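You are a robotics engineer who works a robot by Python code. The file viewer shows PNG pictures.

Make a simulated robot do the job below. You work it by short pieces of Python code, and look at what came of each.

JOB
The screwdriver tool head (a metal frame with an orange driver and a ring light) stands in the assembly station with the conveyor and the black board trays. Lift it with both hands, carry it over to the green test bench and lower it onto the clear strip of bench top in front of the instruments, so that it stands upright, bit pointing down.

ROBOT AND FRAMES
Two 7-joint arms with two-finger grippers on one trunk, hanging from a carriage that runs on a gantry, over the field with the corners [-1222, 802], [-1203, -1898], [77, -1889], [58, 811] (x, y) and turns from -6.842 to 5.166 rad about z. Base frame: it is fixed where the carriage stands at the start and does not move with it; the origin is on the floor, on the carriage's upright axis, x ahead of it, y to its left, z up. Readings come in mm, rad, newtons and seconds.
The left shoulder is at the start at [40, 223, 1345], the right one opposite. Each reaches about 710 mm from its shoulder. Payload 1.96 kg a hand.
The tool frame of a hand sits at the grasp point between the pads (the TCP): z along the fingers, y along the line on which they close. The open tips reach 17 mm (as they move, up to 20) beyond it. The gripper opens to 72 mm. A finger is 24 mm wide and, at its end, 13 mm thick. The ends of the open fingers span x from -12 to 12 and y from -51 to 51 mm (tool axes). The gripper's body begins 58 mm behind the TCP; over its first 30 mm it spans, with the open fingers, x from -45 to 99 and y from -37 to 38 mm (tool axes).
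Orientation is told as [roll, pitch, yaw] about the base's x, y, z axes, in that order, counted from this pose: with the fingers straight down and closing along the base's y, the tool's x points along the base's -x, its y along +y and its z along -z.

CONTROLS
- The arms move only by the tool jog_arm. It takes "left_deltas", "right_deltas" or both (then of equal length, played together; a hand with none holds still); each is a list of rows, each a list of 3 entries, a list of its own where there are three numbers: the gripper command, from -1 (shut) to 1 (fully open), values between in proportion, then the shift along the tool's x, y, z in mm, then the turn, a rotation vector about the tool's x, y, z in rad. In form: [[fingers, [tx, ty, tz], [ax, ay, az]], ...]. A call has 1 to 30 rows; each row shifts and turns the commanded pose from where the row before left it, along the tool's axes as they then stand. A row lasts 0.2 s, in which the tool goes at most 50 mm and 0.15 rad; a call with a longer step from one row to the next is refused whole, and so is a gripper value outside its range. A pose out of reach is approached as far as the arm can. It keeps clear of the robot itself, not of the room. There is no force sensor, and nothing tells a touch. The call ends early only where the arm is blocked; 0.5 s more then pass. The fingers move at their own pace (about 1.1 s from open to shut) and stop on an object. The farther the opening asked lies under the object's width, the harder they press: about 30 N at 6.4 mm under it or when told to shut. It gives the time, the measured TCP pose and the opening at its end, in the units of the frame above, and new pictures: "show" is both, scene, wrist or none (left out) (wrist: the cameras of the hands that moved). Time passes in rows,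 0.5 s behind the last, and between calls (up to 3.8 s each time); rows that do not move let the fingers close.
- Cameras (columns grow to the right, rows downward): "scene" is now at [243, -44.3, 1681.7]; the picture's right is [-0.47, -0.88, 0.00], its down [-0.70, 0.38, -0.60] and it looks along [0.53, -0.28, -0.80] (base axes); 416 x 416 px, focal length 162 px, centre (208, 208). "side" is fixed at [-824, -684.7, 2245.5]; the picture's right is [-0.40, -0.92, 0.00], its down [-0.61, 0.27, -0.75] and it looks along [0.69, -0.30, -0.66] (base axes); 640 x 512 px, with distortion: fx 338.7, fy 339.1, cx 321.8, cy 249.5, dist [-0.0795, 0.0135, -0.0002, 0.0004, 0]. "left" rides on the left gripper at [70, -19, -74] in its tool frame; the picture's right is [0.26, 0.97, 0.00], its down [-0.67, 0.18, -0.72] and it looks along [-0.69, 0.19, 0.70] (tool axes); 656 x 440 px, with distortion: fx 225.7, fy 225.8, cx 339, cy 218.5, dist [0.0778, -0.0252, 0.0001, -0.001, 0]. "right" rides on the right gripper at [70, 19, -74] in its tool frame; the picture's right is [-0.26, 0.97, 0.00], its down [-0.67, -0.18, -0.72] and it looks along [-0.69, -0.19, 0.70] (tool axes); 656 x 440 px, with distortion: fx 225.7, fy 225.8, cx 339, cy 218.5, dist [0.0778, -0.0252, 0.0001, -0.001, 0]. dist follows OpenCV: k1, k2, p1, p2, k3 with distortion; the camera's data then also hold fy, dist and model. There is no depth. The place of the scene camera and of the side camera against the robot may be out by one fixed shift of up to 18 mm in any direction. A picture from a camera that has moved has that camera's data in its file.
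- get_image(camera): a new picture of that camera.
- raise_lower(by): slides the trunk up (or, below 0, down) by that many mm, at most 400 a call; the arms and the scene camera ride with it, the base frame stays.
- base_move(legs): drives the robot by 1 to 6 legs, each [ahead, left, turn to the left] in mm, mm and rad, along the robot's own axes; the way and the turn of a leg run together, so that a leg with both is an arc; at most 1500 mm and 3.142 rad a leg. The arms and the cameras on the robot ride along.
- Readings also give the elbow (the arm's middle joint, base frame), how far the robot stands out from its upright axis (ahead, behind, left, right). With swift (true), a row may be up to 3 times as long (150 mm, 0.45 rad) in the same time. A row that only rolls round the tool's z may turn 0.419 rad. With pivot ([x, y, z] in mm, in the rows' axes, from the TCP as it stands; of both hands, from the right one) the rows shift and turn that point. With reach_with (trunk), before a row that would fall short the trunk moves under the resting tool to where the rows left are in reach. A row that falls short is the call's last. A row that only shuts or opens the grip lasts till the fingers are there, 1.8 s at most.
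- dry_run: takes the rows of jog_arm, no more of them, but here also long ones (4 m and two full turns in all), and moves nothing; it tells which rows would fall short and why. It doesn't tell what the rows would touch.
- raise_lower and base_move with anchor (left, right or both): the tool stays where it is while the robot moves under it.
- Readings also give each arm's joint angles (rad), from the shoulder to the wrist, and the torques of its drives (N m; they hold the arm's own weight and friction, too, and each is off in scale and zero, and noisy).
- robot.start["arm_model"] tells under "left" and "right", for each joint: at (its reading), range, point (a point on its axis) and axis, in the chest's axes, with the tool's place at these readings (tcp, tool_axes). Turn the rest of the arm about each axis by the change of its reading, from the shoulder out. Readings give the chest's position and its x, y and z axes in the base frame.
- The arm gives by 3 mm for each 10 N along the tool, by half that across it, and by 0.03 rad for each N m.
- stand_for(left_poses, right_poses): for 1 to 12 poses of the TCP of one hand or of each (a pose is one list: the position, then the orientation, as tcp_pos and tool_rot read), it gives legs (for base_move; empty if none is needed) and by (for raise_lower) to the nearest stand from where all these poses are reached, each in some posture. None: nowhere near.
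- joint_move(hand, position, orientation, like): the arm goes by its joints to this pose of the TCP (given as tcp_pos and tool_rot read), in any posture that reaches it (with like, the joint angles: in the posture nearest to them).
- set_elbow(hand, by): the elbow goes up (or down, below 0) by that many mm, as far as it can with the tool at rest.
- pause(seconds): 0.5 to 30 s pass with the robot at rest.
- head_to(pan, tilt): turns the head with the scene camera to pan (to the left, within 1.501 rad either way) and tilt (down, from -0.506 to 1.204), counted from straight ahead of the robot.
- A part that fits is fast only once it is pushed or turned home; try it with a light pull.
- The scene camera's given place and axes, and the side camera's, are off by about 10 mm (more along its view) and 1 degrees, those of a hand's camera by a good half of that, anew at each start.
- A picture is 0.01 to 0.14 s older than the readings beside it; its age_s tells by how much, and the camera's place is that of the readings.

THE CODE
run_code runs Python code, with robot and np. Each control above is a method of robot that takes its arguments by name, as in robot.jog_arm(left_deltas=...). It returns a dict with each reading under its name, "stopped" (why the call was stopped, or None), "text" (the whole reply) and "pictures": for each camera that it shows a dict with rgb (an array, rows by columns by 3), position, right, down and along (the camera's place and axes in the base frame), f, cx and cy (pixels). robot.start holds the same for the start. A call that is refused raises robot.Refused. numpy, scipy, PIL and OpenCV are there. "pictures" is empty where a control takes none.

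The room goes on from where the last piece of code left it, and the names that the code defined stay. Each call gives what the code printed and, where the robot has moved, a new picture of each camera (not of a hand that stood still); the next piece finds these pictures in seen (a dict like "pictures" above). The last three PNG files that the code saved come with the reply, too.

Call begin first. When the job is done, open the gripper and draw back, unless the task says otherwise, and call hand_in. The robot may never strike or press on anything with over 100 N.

Request:
begin()

```text
The code runs in /workdir/runs/start0.
time: 0.0
left_tcp_pos: [305.9, -61.2, 1223.8]
left_tool_rot: [-0.001, 0.0, 0.002]
left_width: 72.1
left_joint angles: [2.382, -0.208, 1.175, 1.628, 0.916, -0.756, 0.361]
left_joint torques: [9.36, 5.28, 4.9, -3.49, -0.12, 0.02, 0.05]
left_elbow: [219.1, 144.6, 1521.3]
right_tcp_pos: [276.6, -312.5, 1281.7]
right_tool_rot: [0.0, 0.001, 0.0]
right_width: 72.0
right_joint angles: [2.96, -0.314, -0.703, 2.262, -0.565, -0.862, -0.237]
right_joint torques: [6.04, -0.91, -2.0, -4.0, -0.02, -0.06, -0.07]
right_elbow: [108.3, -159.4, 1588.5]
trunk travel left (down, up): [-668.0, 172.0]
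robot x, y, heading: [-3.6, -4.2, 0.005]
stands out: [352.0, 94.0, 283.0, 364.0]
chest position: [-0.5, -0.3, 1344.5]
chest axes: [[1.0, 0.0, 0.0], [0.0, 1.0, 0.0], [0.0, 0.0, 1.0]]
head pan, tilt: [-0.49, 0.925]
at 0 s; pictures: scene, right, left, side
```

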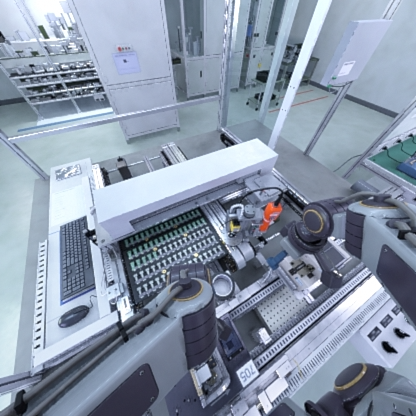

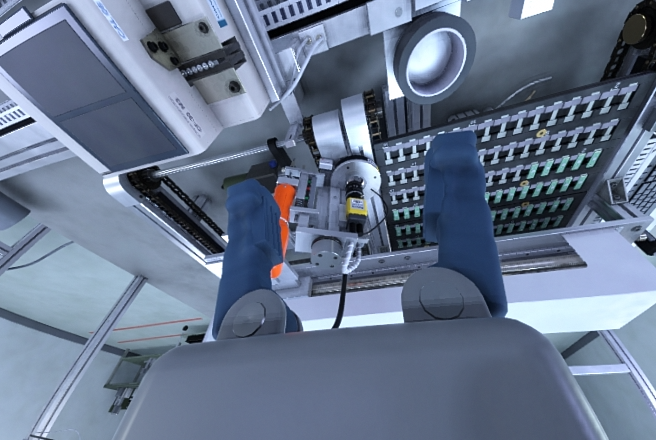

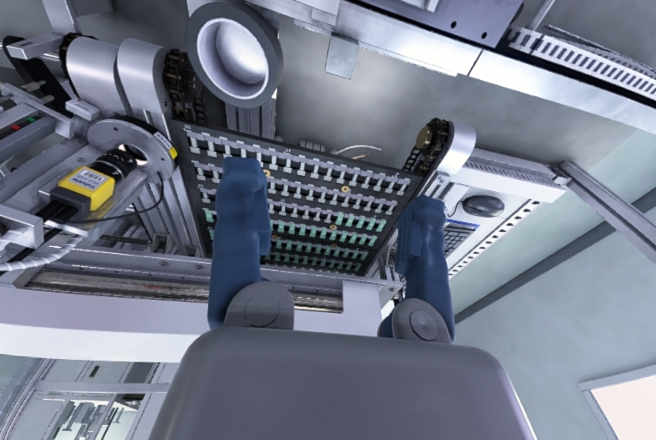

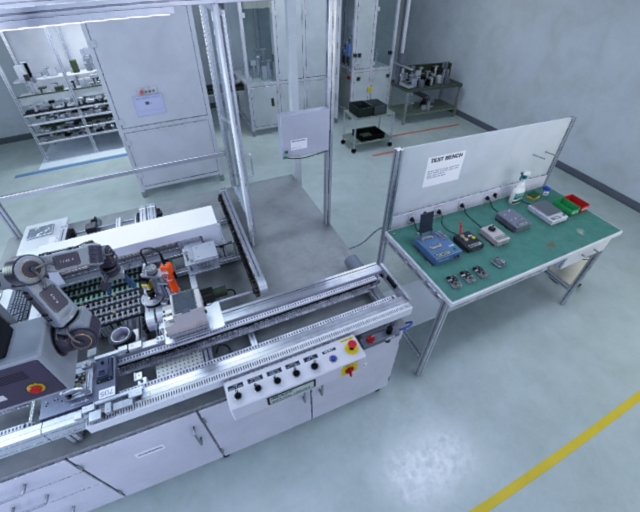

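```python
import numpy as np, cv2, os, json
from PIL import Image
S=robot.start
print(S.keys())
for k,v in S.items():
    if k not in('pictures','text'): print(k,v)
for k,p in S['pictures'].items():
    print(k,{a:(b if a!='rgb' else b.shape) for a,b in p.items()})
def save(p,name,box=None,s=2):
    im=Image.fromarray(np.asarray(p['rgb'] if isinstance(p,dict) else p).astype(np.uint8))
    if box: im=im.crop(box)
    im=im.resize((int(im.width*s),int(im.height*s)),Image.LANCZOS); im.save(name)
P=S['pictures']
save(P['scene'],'a.png',(190,150,350,310),6)
save(P['right'],'b.png',(200,60,440,340),4)
save(P['side'],'c.png',(80,200,280,400),5)
```

```text
dict_keys(['stopped', 'text', 'time', 'left_tcp_pos', 'left_tool_rot', 'left_width', 'left_joint angles', 'left_joint torques', 'left_elbow', 'right_tcp_pos', 'right_tool_rot', 'right_width', 'right_joint angles', 'right_joint torques', 'right_elbow', 'trunk travel left (down, up)', 'robot x, y, heading', 'stands out', 'chest position', 'chest axes', 'head pan, tilt', 'pictures', 'arm_model'])
stopped None
time 0.0
left_tcp_pos [305.9, -61.2, 1223.8]
left_tool_rot [-0.001, 0.0, 0.002]
left_width 72.1
left_joint angles [2.382, -0.208, 1.175, 1.628, 0.916, -0.756, 0.361]
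left_joint torques [9.36, 5.28, 4.9, -3.49, -0.12, 0.02, 0.05]
left_elbow [219.1, 144.6, 1521.3]
right_tcp_pos [276.6, -312.5, 1281.7]
right_tool_rot [0.0, 0.001, 0.0]
right_width 72.0
right_joint angles [2.96, -0.314, -0.703, 2.262, -0.565, -0.862, -0.237]
right_joint torques [6.04, -0.91, -2.0, -4.0, -0.02, -0.06, -0.07]
right_elbow [108.3, -159.4, 1588.5]
trunk travel left (down, up) [-668.0, 172.0]
robot x, y, heading [-3.6, -4.2, 0.005]
stands out [352.0, 94.0, 283.0, 364.0]
chest position [-0.5, -0.3, 1344.5]
chest axes [[1.0, 0.0, 0.0], [0.0, 1.0, 0.0], [0.0, 0.0, 1.0]]
head pan, tilt [-0.49, 0.925]
arm_model {'left': {'at': [2.3822, -0.20787, 1.1753, 1.62822, 0.91612, -0.7552, 0.36198], 'range': [[-1.15192, 2.96706], [-0.40143, 2.56563], [-2.56563, 2.56563], [0.03491, 2.51327], [-1.46608, 1.46608], [-2.00713, 2.00713], [-3.00197, 3.00197]], 'point': [[40.0, 157.9, 0.0], [40.0, 222.7, 0.0], [92.7, 206.5, 55.5], [219.7, 143.8, 173.8], [260.9, -44.8, 102.3], [305.4, -61.6, 51.8], [305.4, -61.6, -3.2]], 'axis': [[0.0, -1.0, 0.0], [-0.7253, 0.0, 0.6884], [-0.6736, 0.2064, -0.7097], [0.724, 0.377, -0.5776], [0.681, -0.2579, 0.6853], [-0.3541, -0.9352, -0.0001], [0.0001, -0.0001, 1.0]], 'slides': [False, False, False, False, False, False, False], 'tcp': [305.4, -61.6, -121.2], 'tool_axes': [[-1.0, 0.0, 0.0001], [0.0, 1.0, 0.0001], [-0.0001, 0.0001, -1.0]]}, 'right': {'at': [2.96008, -0.31486, -0.70372, 2.26142, -0.56566, -0.86149, -0.23736], 'range': [[-1.15192, 2.96706], [-0.40143, 2.56563], [-2.56563, 2.56563], [0.03491, 2.51327], [-1.46608, 1.46608], [-2.00713, 2.00713], [-3.00197, 3.00197]], 'point': [[40.0, -157.9, 0.0], [40.0, -222.7, 0.0], [53.4, -198.5, 73.1], [106.6, -159.1, 245.4], [225.4, -300.3, 154.3], [276.6, -312.7, 109.1], [276.6, -312.7, 54.1]], 'axis':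 [[0.0, -1.0, 0.0], [0.9836, 0.0, -0.1806], [0.1717, 0.3097, 0.9352], [0.5938, 0.7249, -0.3491], [-0.633, 0.1532, -0.7588], [-0.2351, -0.972, -0.0001], [0.0, 0.0001, -1.0]], 'slides': [False, False, False, False, False, False, False], 'tcp': [276.6, -312.7, -63.9], 'tool_axes': [[-1.0, 0.0, 0.0], [0.0, 1.0, 0.0001], [0.0, 0.0001, -1.0]]}}
scene {'position': array([ 243. ,  -44.3, 1681.7]), 'right': array([-0.4707, -0.8823,  0.    ]), 'down': array([-0.7046,  0.376 , -0.6018]), 'along': array([ 0.5309, -0.2833, -0.7987]), 'f': 161.6, 'cx': 208.0, 'cy': 208.0, 'age_s': 0.09, 'rgb': (416, 416, 3)}
right {'position': array([ 207.3, -293.2, 1355.1]), 'right': array([2.611e-01, 9.653e-01, 1.000e-04]), 'down': array([ 0.6763, -0.1831,  0.7135]), 'along': array([ 0.6888, -0.1863, -0.7006]), 'f': 225.7, 'cx': 339.0, 'cy': 218.5, 'fy': 225.8, 'dist': array([ 0.0778, -0.0252,  0.0001, -0.001 ,  0.    ]), 'model': 'radial', 'age_s': 0.092, 'rgb': (440, 656, 3)}
left {'position': array([ 235.2,  -79.5, 1298.5]), 'right': array([-0.2635,  0.9647,  0.0015]), 'down': array([0.6739, 0.1829, 0.7159]), 'along': array([ 0.6903,  0.1897, -0.6983]), 'f': 225.7, 'cx': 339.0, 'cy': 218.5, 'fy': 225.8, 'dist': array([ 0.0778, -0.0252,  0.0001, -0.001 ,  0.    ]), 'model': 'radial', 'age_s': 0.094, 'rgb': (440, 656, 3)}
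side {'position': array([-824. , -684.7, 2245.5]), 'right': array([-0.4026, -0.9154,  0.    ]), 'down': array([-0.6062,  0.2666, -0.7493]), 'along': array([ 0.6859, -0.3016, -0.6622]), 'f': 338.7, 'cx': 321.8, 'cy': 249.5, 'fy': 339.1, 'dist': array([-0.0795,  0.0135, -0.0002,  0.0004,  0.    ]), 'model': 'radial', 'age_s': 0.088, 'rgb': (512, 640, 3)}
at 0 s; pictures: a.png, b.png, c.png
```

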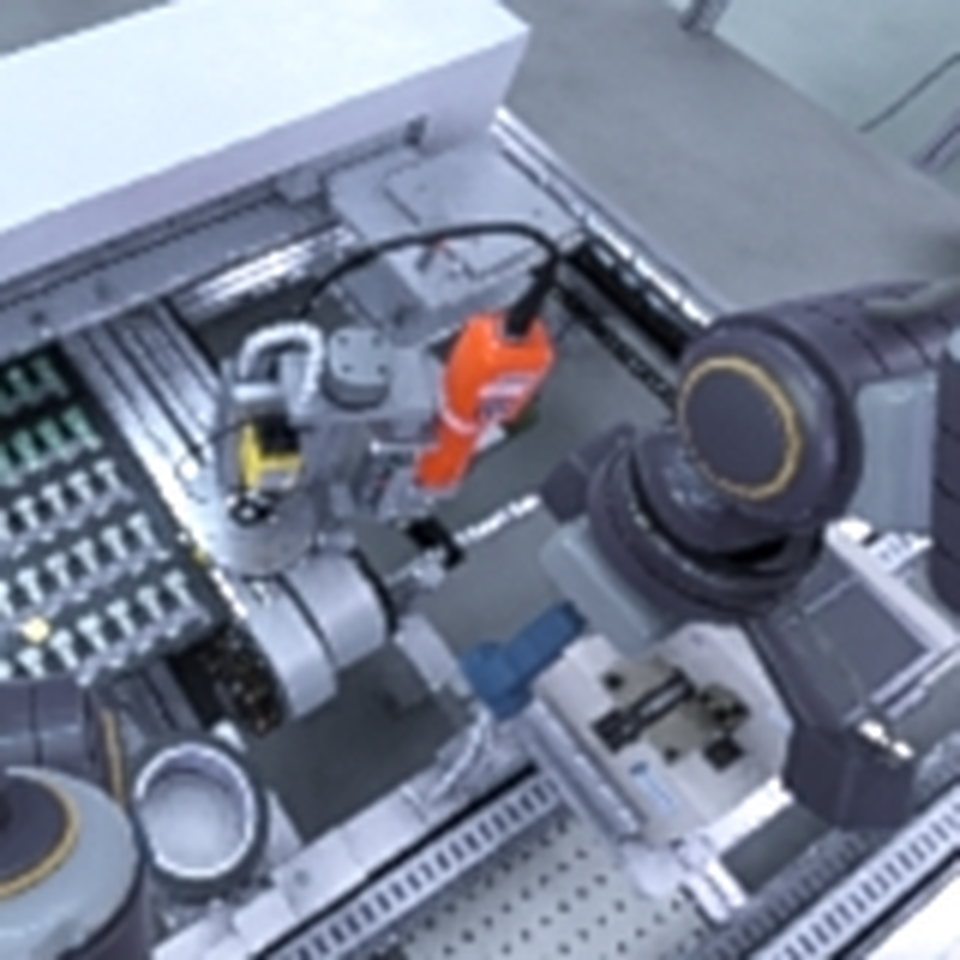

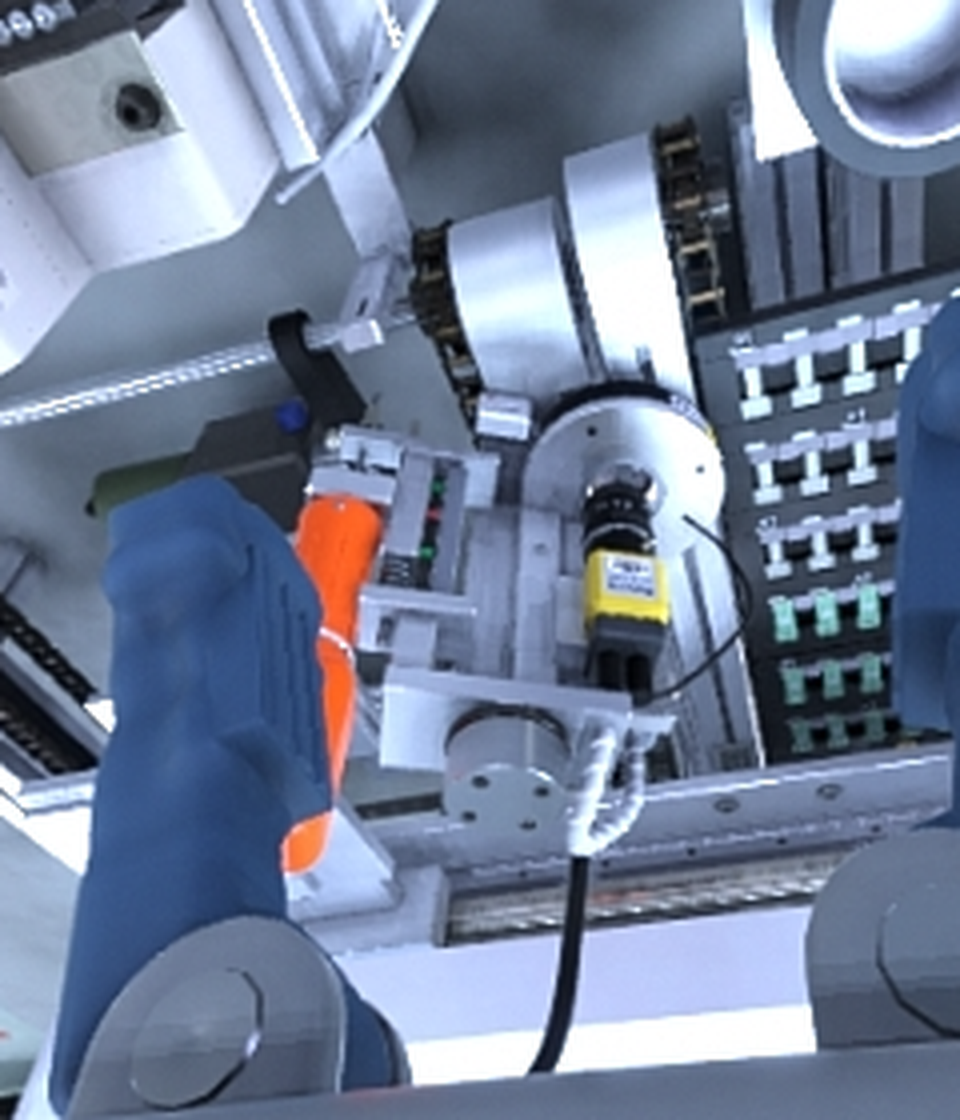

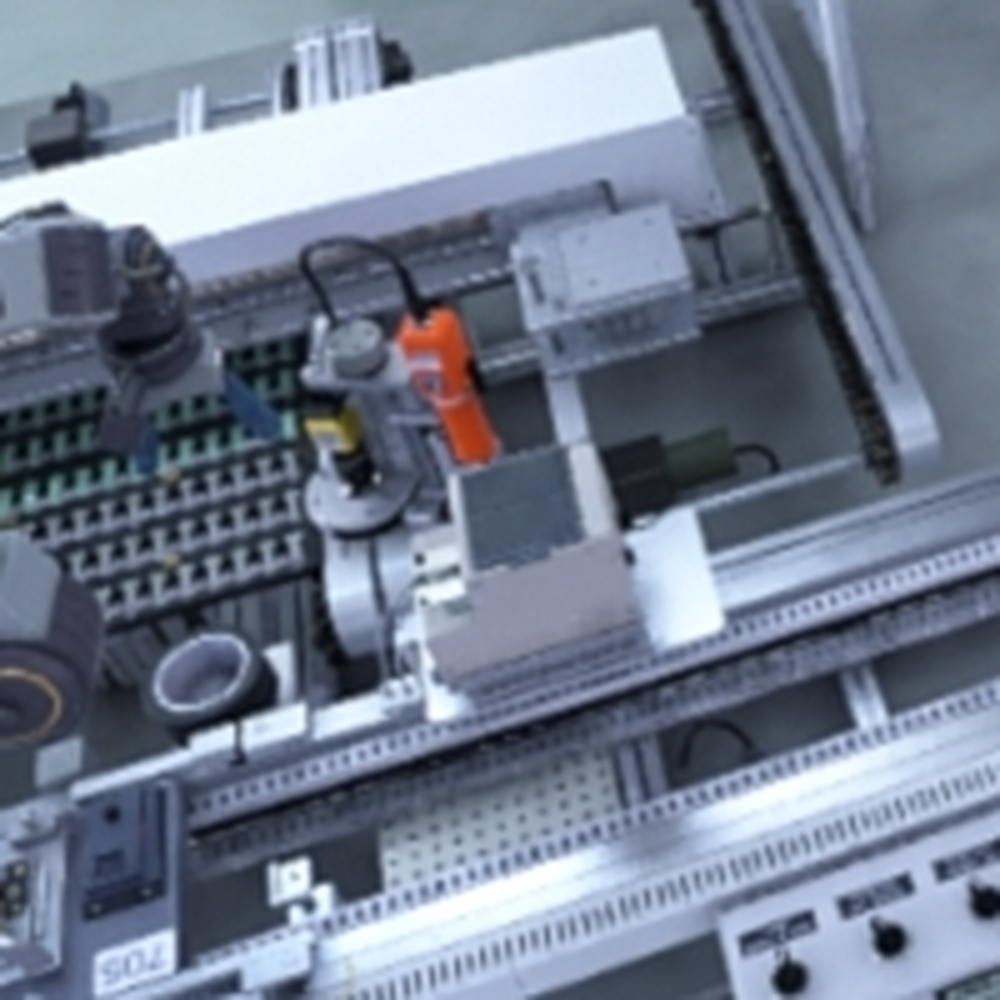

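```python
from scipy.spatial.transform import Rotation as Rot
np.set_printoptions(precision=1,suppress=True,linewidth=160)
def K_of(p): return np.array([[p['f'],0,p['cx']],[0,p.get('fy',p['f']),p['cy']],[0,0,1.]])
def Rc(p):
    M=np.array([p['right'],p['down'],p['along']],float)
    u,s,vt=np.linalg.svd(M); return u@vt
def ray(p,uv):
    d=p.get('dist',None)
    d=np.zeros(5) if d is None else np.array(d,float)
    n=cv2.undistortPointsIter(np.array([[uv]],float),K_of(p),d,None,None,(3,50,1e-9))[0,0]
    v=Rc(p).T@np.array([n[0],n[1],1.]); return np.array(p['position'],float),v/np.linalg.norm(v)
def proj(p,X):
    X=np.atleast_2d(np.array(X,float)); d=p.get('dist',None)
    d=np.zeros(5) if d is None else np.array(d,float)
    c=(X-p['position'])@Rc(p).T
    return cv2.projectPoints(c,np.zeros(3),np.zeros(3),K_of(p),d)[0][:,0]
def tri(obs,v=True):
    A=np.zeros((3,3));b=np.zeros(3)
    for p,uv in obs:
        o,d=ray(p,uv);M=np.eye(3)-np.outer(d,d);A+=M;b+=M@o
    X=np.linalg.solve(A,b)
    if v: print(X,[ (proj(p,X)[0]-uv) for p,uv in obs])
    return X
def onz(p,uv,z):
    o,d=ray(p,uv); return o+d*(z-o[2])/d[2]
P0=S['pictures']
A=lambda x,y:(190+x/6,150+y/6); B=lambda x,y:(200+x/4,60+y/4); C=lambda x,y:(80+x/5,200+y/5)
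print('flange');tri([(P0['scene'],A(358,357)),(P0['right'],B(505,785)),(P0['side'],C(358,340))])
print('driver top');tri([(P0['scene'],A(517,330)),(P0['side'],C(420,315))])
print('yellow');tri([(P0['scene'],A(270,470)),(P0['right'],B(627,575)),(P0['left'],(85,181))])
print('ring');tri([(P0['scene'],A(255,515)),(P0['right'],B(622,485)),(P0['left'],(130,153))])
print('cup');tri([(P0['scene'],A(190,808)),(P0['right'],(440,62)),(P0['left'],(229,57)),(P0['side'],C(200,672))])
save(P0['side'],'a.png',(370,130,640,390),4)
save(P0['left'],'b.png',(0,20,240,300),4)
save(P0['side'],'c.png',None,2)
```

```text
flange
[ 521.9 -396.8 1130.3] [array([ 0.5, -0.9]), array([2.5, 3.3]), array([0.6, 1.8])]
driver top
[ 464.4 -464.1 1190.7] [array([ 0.3, -1.7]), array([-0.3,  1.5])]
yellow
[ 498.8 -333.6 1044.3] [array([3. , 0.7]), array([1.9, 5.6]), array([12.6, -1.4])]
ring
[ 505.4 -333.7  962.4] [array([2.3, 0.4]), array([1.4, 4.3]), array([ 7.8, -1.1])]
cup
[ 337.2 -178.4  960.2] [array([4.3, 0.6]), array([-3.1, 10.8]), array([9.8, 5.3]), array([-1.9,  1.4])]
at 0 s; pictures: a.png, b.png, c.png
```

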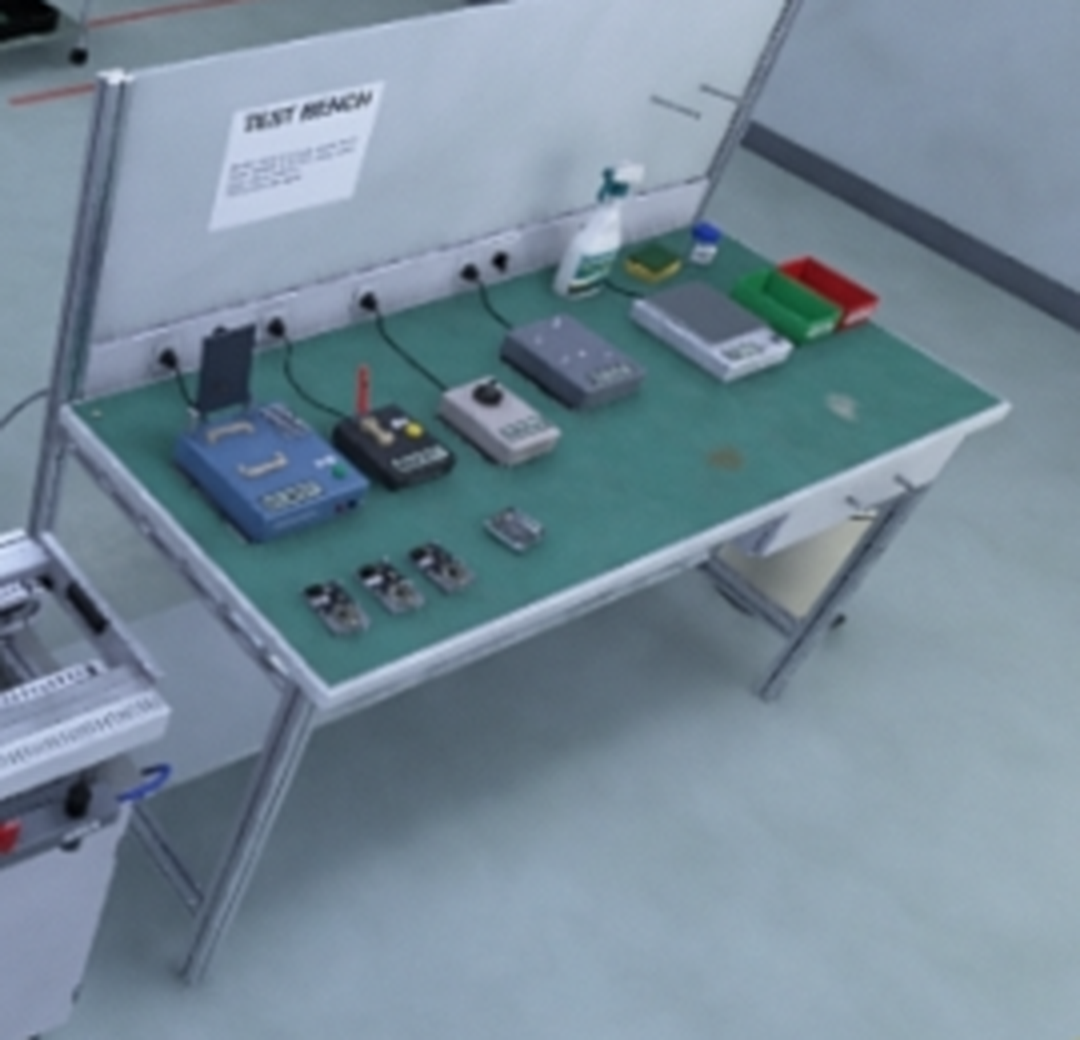

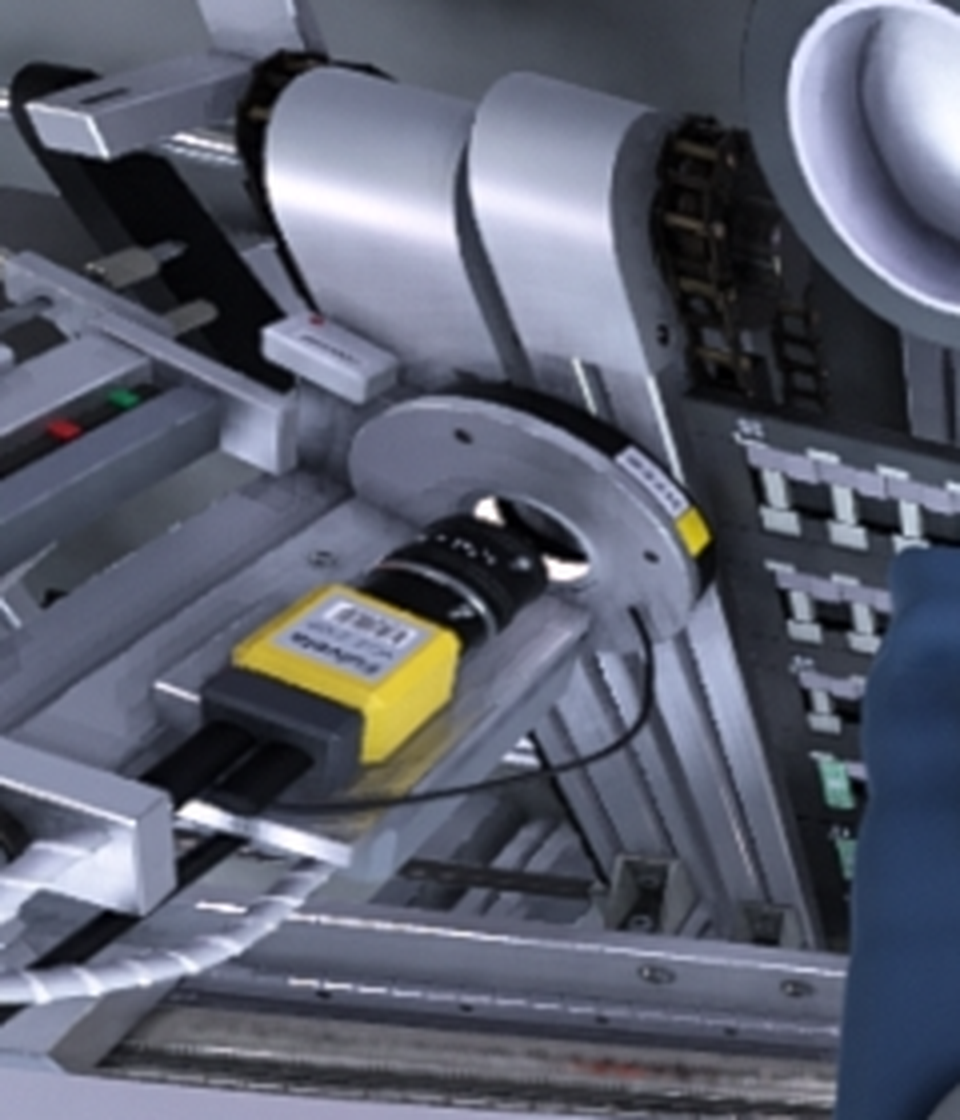

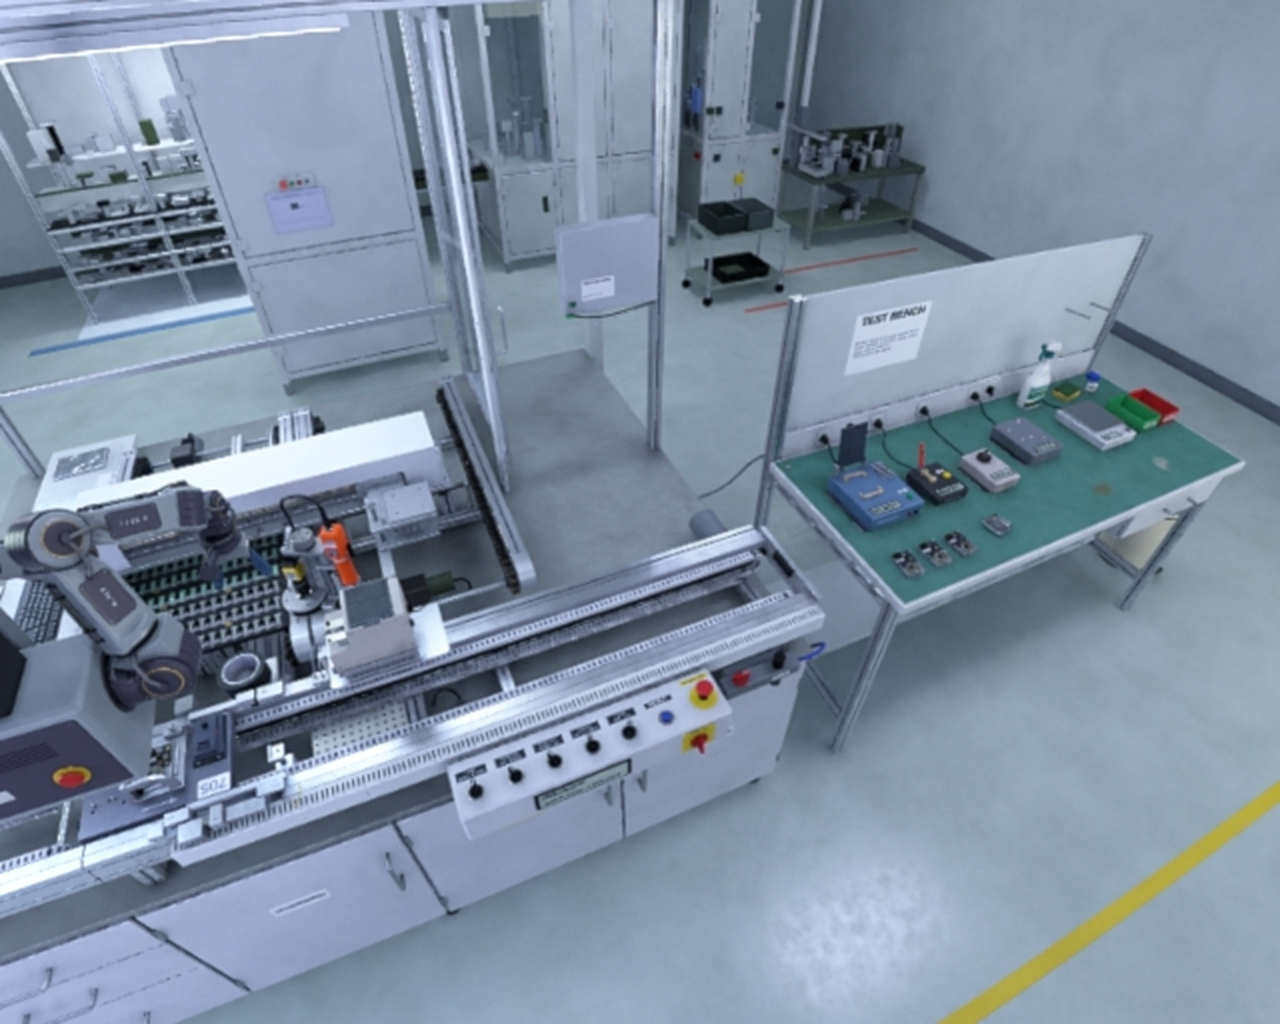

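```python
for z in (750,800,850):
    print(z,[onz(P0['side'],(x/2,y/2),z) for x,y in [(903,607),(1243,463),(775,462),(1102,490),(997,524)]])
print('floor legs',[onz(P0['side'],(x/2,y/2),0) for x,y in [(836,750),(1124,607)]])
H={}
r=robot.head_to(pan=-1.4,tilt=0.5);H['a']=r['pictures']['scene'];save(H['a'],'a.png',None,2.5)
r=robot.head_to(pan=-0.5,tilt=0.0);H['b']=r['pictures']['scene'];save(H['b'],'b.png',None,2.5)
r=robot.head_to(pan=-0.7,tilt=1.0);H['c']=r['pictures']['scene'];save(H['c'],'c.png',None,2.5)
print(r['text'])
```

```text
750 [array([    0.6, -1856.8,   750. ]), array([   -0.3, -3523.6,   750. ]), array([  718.5, -1874.7,   750. ]), array([  120.7, -2857.3,   750. ]), array([  147.4, -2372.7,   750. ])]
800 [array([  -27. , -1817.6,   800. ]), array([  -27.8, -3428.7,   800. ]), array([  666.9, -1834.9,   800. ]), array([   89.2, -2784.6,   800. ]), array([  115. , -2316.2,   800. ])]
850 [array([  -54.6, -1778.4,   850. ]), array([  -55.4, -3333.8,   850. ]), array([  615.4, -1795.1,   850. ]), array([   57.6, -2712. ,   850. ]), array([   82.5, -2259.8,   850. ])]
floor legs [array([  -12.5, -1791.9,     0. ]), array([   -2.8, -3350.1,     0. ])]
time: 4.9
left_tcp_pos: [305.8, -61.2, 1223.8]
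left_tool_rot: [-0.001, 0.0, 0.002]
left_width: 72.1
left_joint angles: [2.382, -0.208, 1.175, 1.628, 0.916, -0.756, 0.361]
left_joint torques: [9.32, 5.31, 4.93, -3.46, -0.13, 0.02, 0.09]
left_elbow: [219.1, 144.6, 1521.3]
right_tcp_pos: [276.7, -312.5, 1281.7]
right_tool_rot: [0.0, 0.001, 0.0]
right_width: 72.0
right_joint angles: [2.96, -0.314, -0.703, 2.262, -0.565, -0.862, -0.237]
right_joint torques: [5.86, -0.97, -1.98, -4.03, -0.04, -0.06, -0.06]
right_elbow: [108.3, -159.4, 1588.5]
trunk travel left (down, up): [-668.0, 172.0]
robot x, y, heading: [-3.6, -4.2, 0.005]
stands out: [352.0, 94.0, 283.0, 364.0]
chest position: [-0.5, -0.3, 1344.5]
chest axes: [[1.0, 0.0, 0.0], [0.0, 1.0, 0.0], [0.0, 0.0, 1.0]]
head pan, tilt: [-0.7, 0.998]
at 5 s; pictures: scene, side, a.png, b.png, c.png
```

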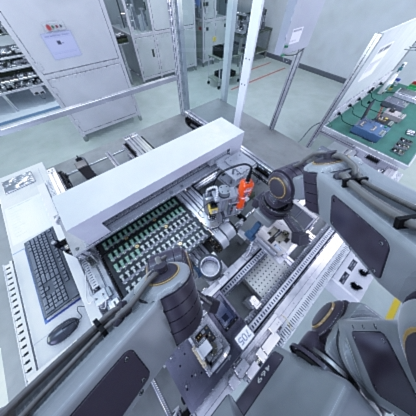

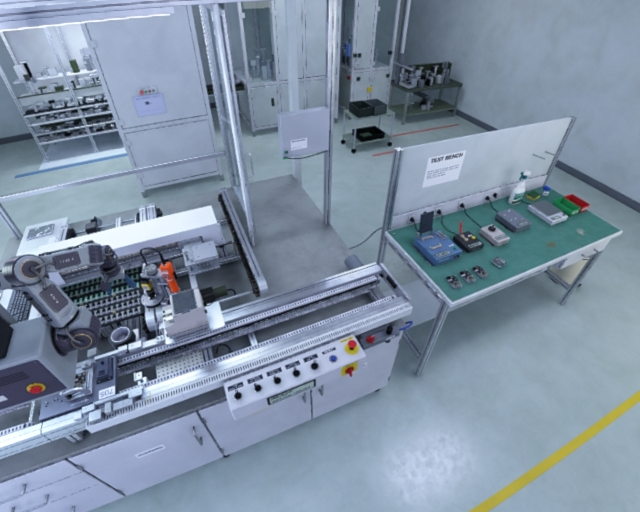

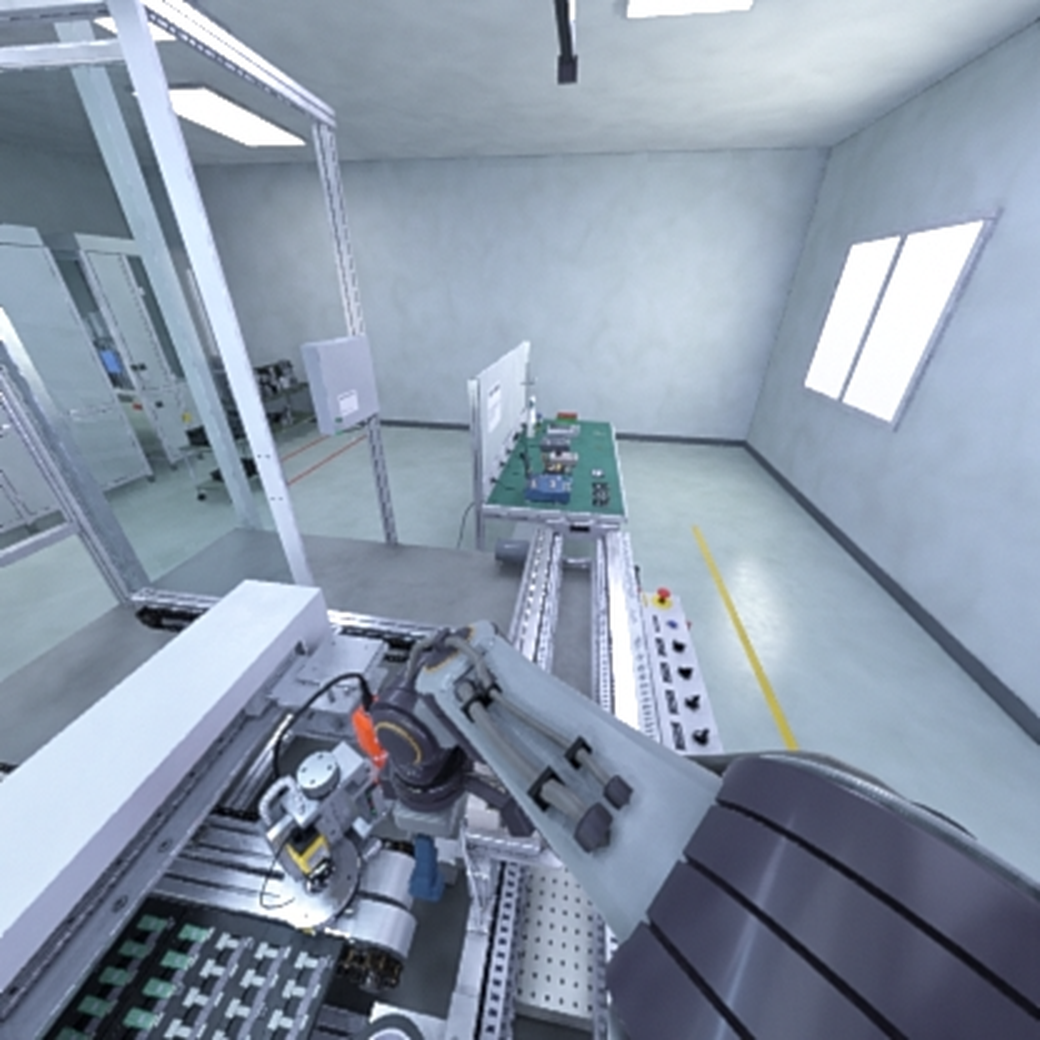

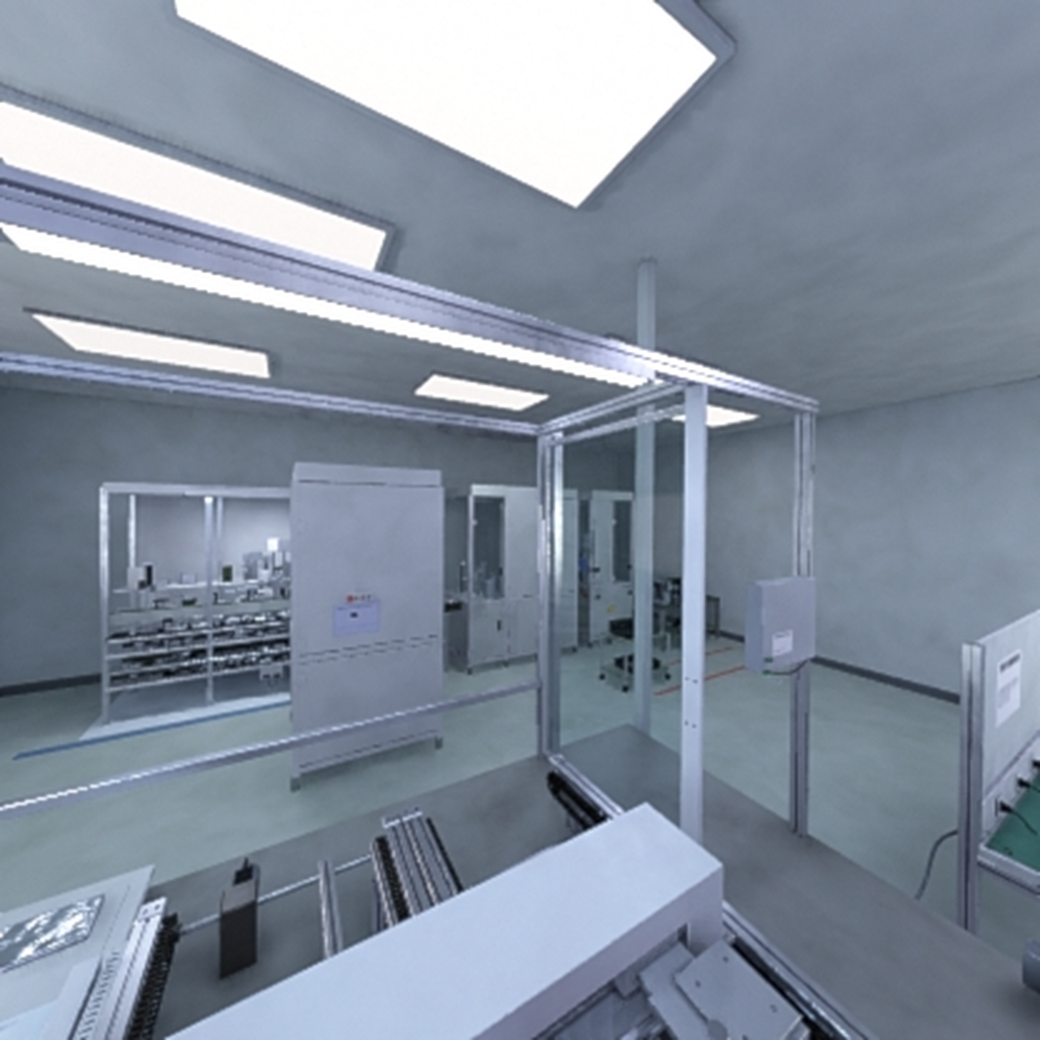

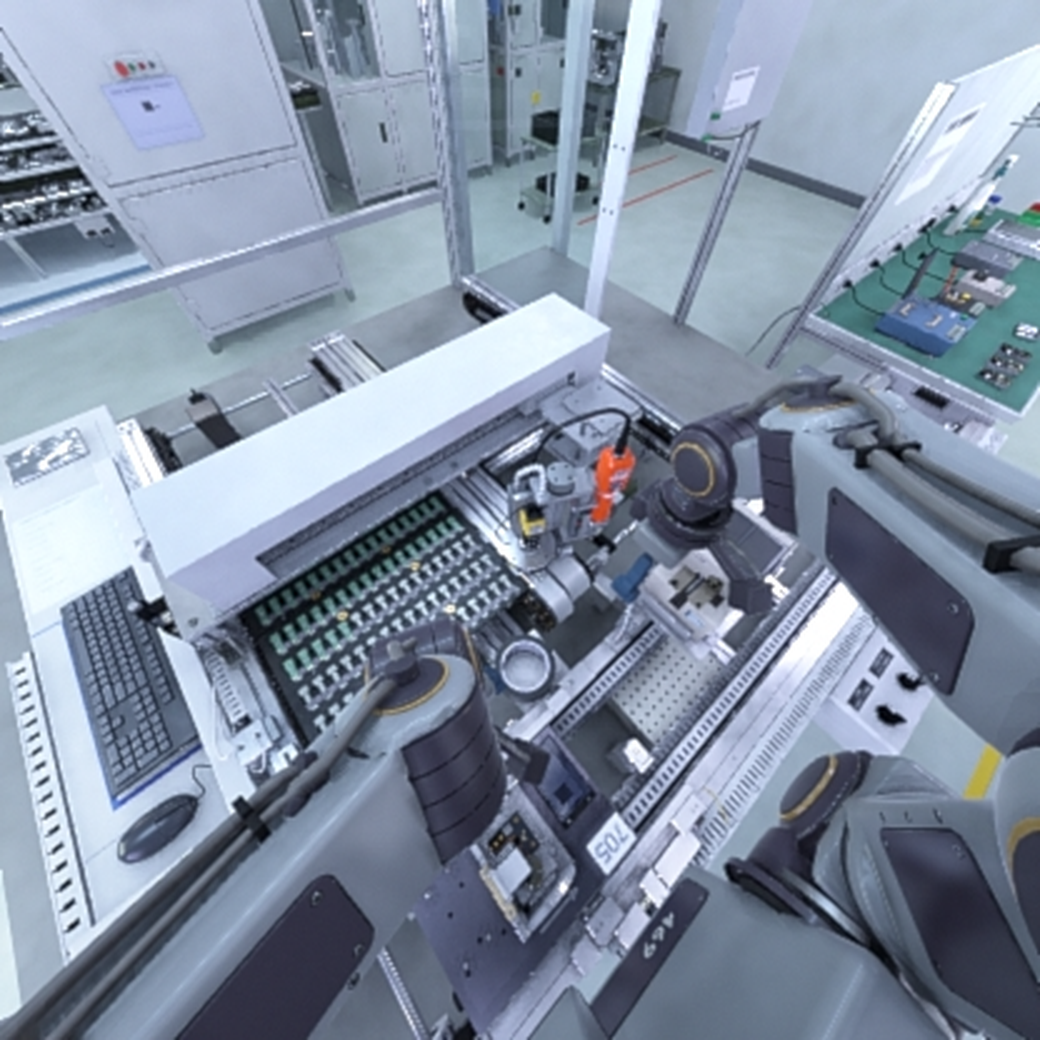

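```python
R0=np.diag([-1.,1,-1])
def rpy2R(r): return Rot.from_euler('xyz',r).as_matrix()@R0
def R2rpy(R): return Rot.from_matrix(R@R0.T).as_euler('xyz')
last=r
def upd(r):
    global last; last=r
    if r.get('stopped'): print('STOPPED',r['stopped'])
    return r
def pose(h,r=None):
    r=r or last
    return np.array(r[h+'_tcp_pos'],float),rpy2R(r[h+'_tool_rot'])
def st(r=None):
    r=r or last
    for h in('left','right'):
        print(h,r[h+'_tcp_pos'],r[h+'_tool_rot'],'w',r[h+'_width'],'el',r[h+'_elbow'],'\n   q',r[h+'_joint angles'],'\n   tq',r[h+'_joint torques'])
    print('base',r['robot x, y, heading'],'chest',r['chest position'],'out',r['stands out'],'t',r['time'])
G={'left':1.,'right':1.}
def rows_to(p0,R0_,p1,R1,n,g):
    rv=Rot.from_matrix(R0_.T@R1).as_rotvec()/n; dp=(np.array(p1,float)-p0)/n
    rows=[];R=R0_.copy()
    for i in range(n):
        rows.append([float(g),[float(x) for x in R.T@dp],[float(x) for x in rv]]); R=R@Rot.from_rotvec(rv).as_matrix()
    return rows
def plan(L=None,Rr=None,step=25,ast=0.1):
    T={h:t for h,t in(('left',L),('right',Rr)) if t is not None};n=1;TT={}
    for h,(p,R) in T.items():
        p0,Ra=pose(h); p=p0 if p is None else np.array(p,float); R=Ra if R is None else R; TT[h]=(p0,Ra,p,R)
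        n=max(n,int(np.ceil(np.linalg.norm(p-p0)/step)),int(np.ceil(Rot.from_matrix(Ra.T@R).magnitude()/ast)))
    return {h+'_deltas':rows_to(*TT[h],n,G[h]) for h in TT},n
def go(L=None,Rr=None,step=25,ast=0.1,show='none',**kw):
    d,n=plan(L,Rr,step,ast)
    for i in range(0,n,30):
        r=upd(robot.jog_arm(**{k:v[i:i+30] for k,v in d.items()},show=show,**kw))
        if r['stopped']: break
    return r
def dry(L=None,Rr=None,step=40,ast=0.14):
    d,n=plan(L,Rr,step,ast); r=robot.dry_run(**d); print(r['text']); return r
def img(c): 
    return robot.get_image(camera=c)['pictures'][c]
upd(robot.raise_lower(by=100))
upd(robot.base_move(legs=[[0,-390,0]]))
upd(robot.head_to(pan=0,tilt=1.1))
st()
V={}
for c in('scene','left','right'): V[c+'1']=img(c)
save(V['scene1'],'a.png',(130,110,290,270),6)
save(V['left1'],'b.png',None,2);save(V['right1'],'c.png',None,2)
```

```text
left [307.0, -443.6, 1323.7] [0.0, -0.001, 0.006] w 72.1 el [218.5, -240.6, 1617.6] 
   q [2.382, -0.208, 1.175, 1.627, 0.915, -0.756, 0.361] 
   tq [9.3, 5.4, 4.94, -3.43, -0.11, 0.01, 0.06]
right [278.4, -695.1, 1380.3] [0.0, 0.0, 0.005] w 72.0 el [108.5, -544.7, 1689.6] 
   q [2.962, -0.314, -0.703, 2.262, -0.564, -0.862, -0.239] 
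   tq [5.9, -0.96, -2.12, -4.08, -0.02, -0.07, -0.09]
base [-1.0, -384.4, 0.006] chest [1.0, -384.5, 1445.5] out [352.0, 94.0, 283.0, 364.0] t 10.6
at 11 s; pictures: scene, right, left, side, a.png, b.png, c.png
```

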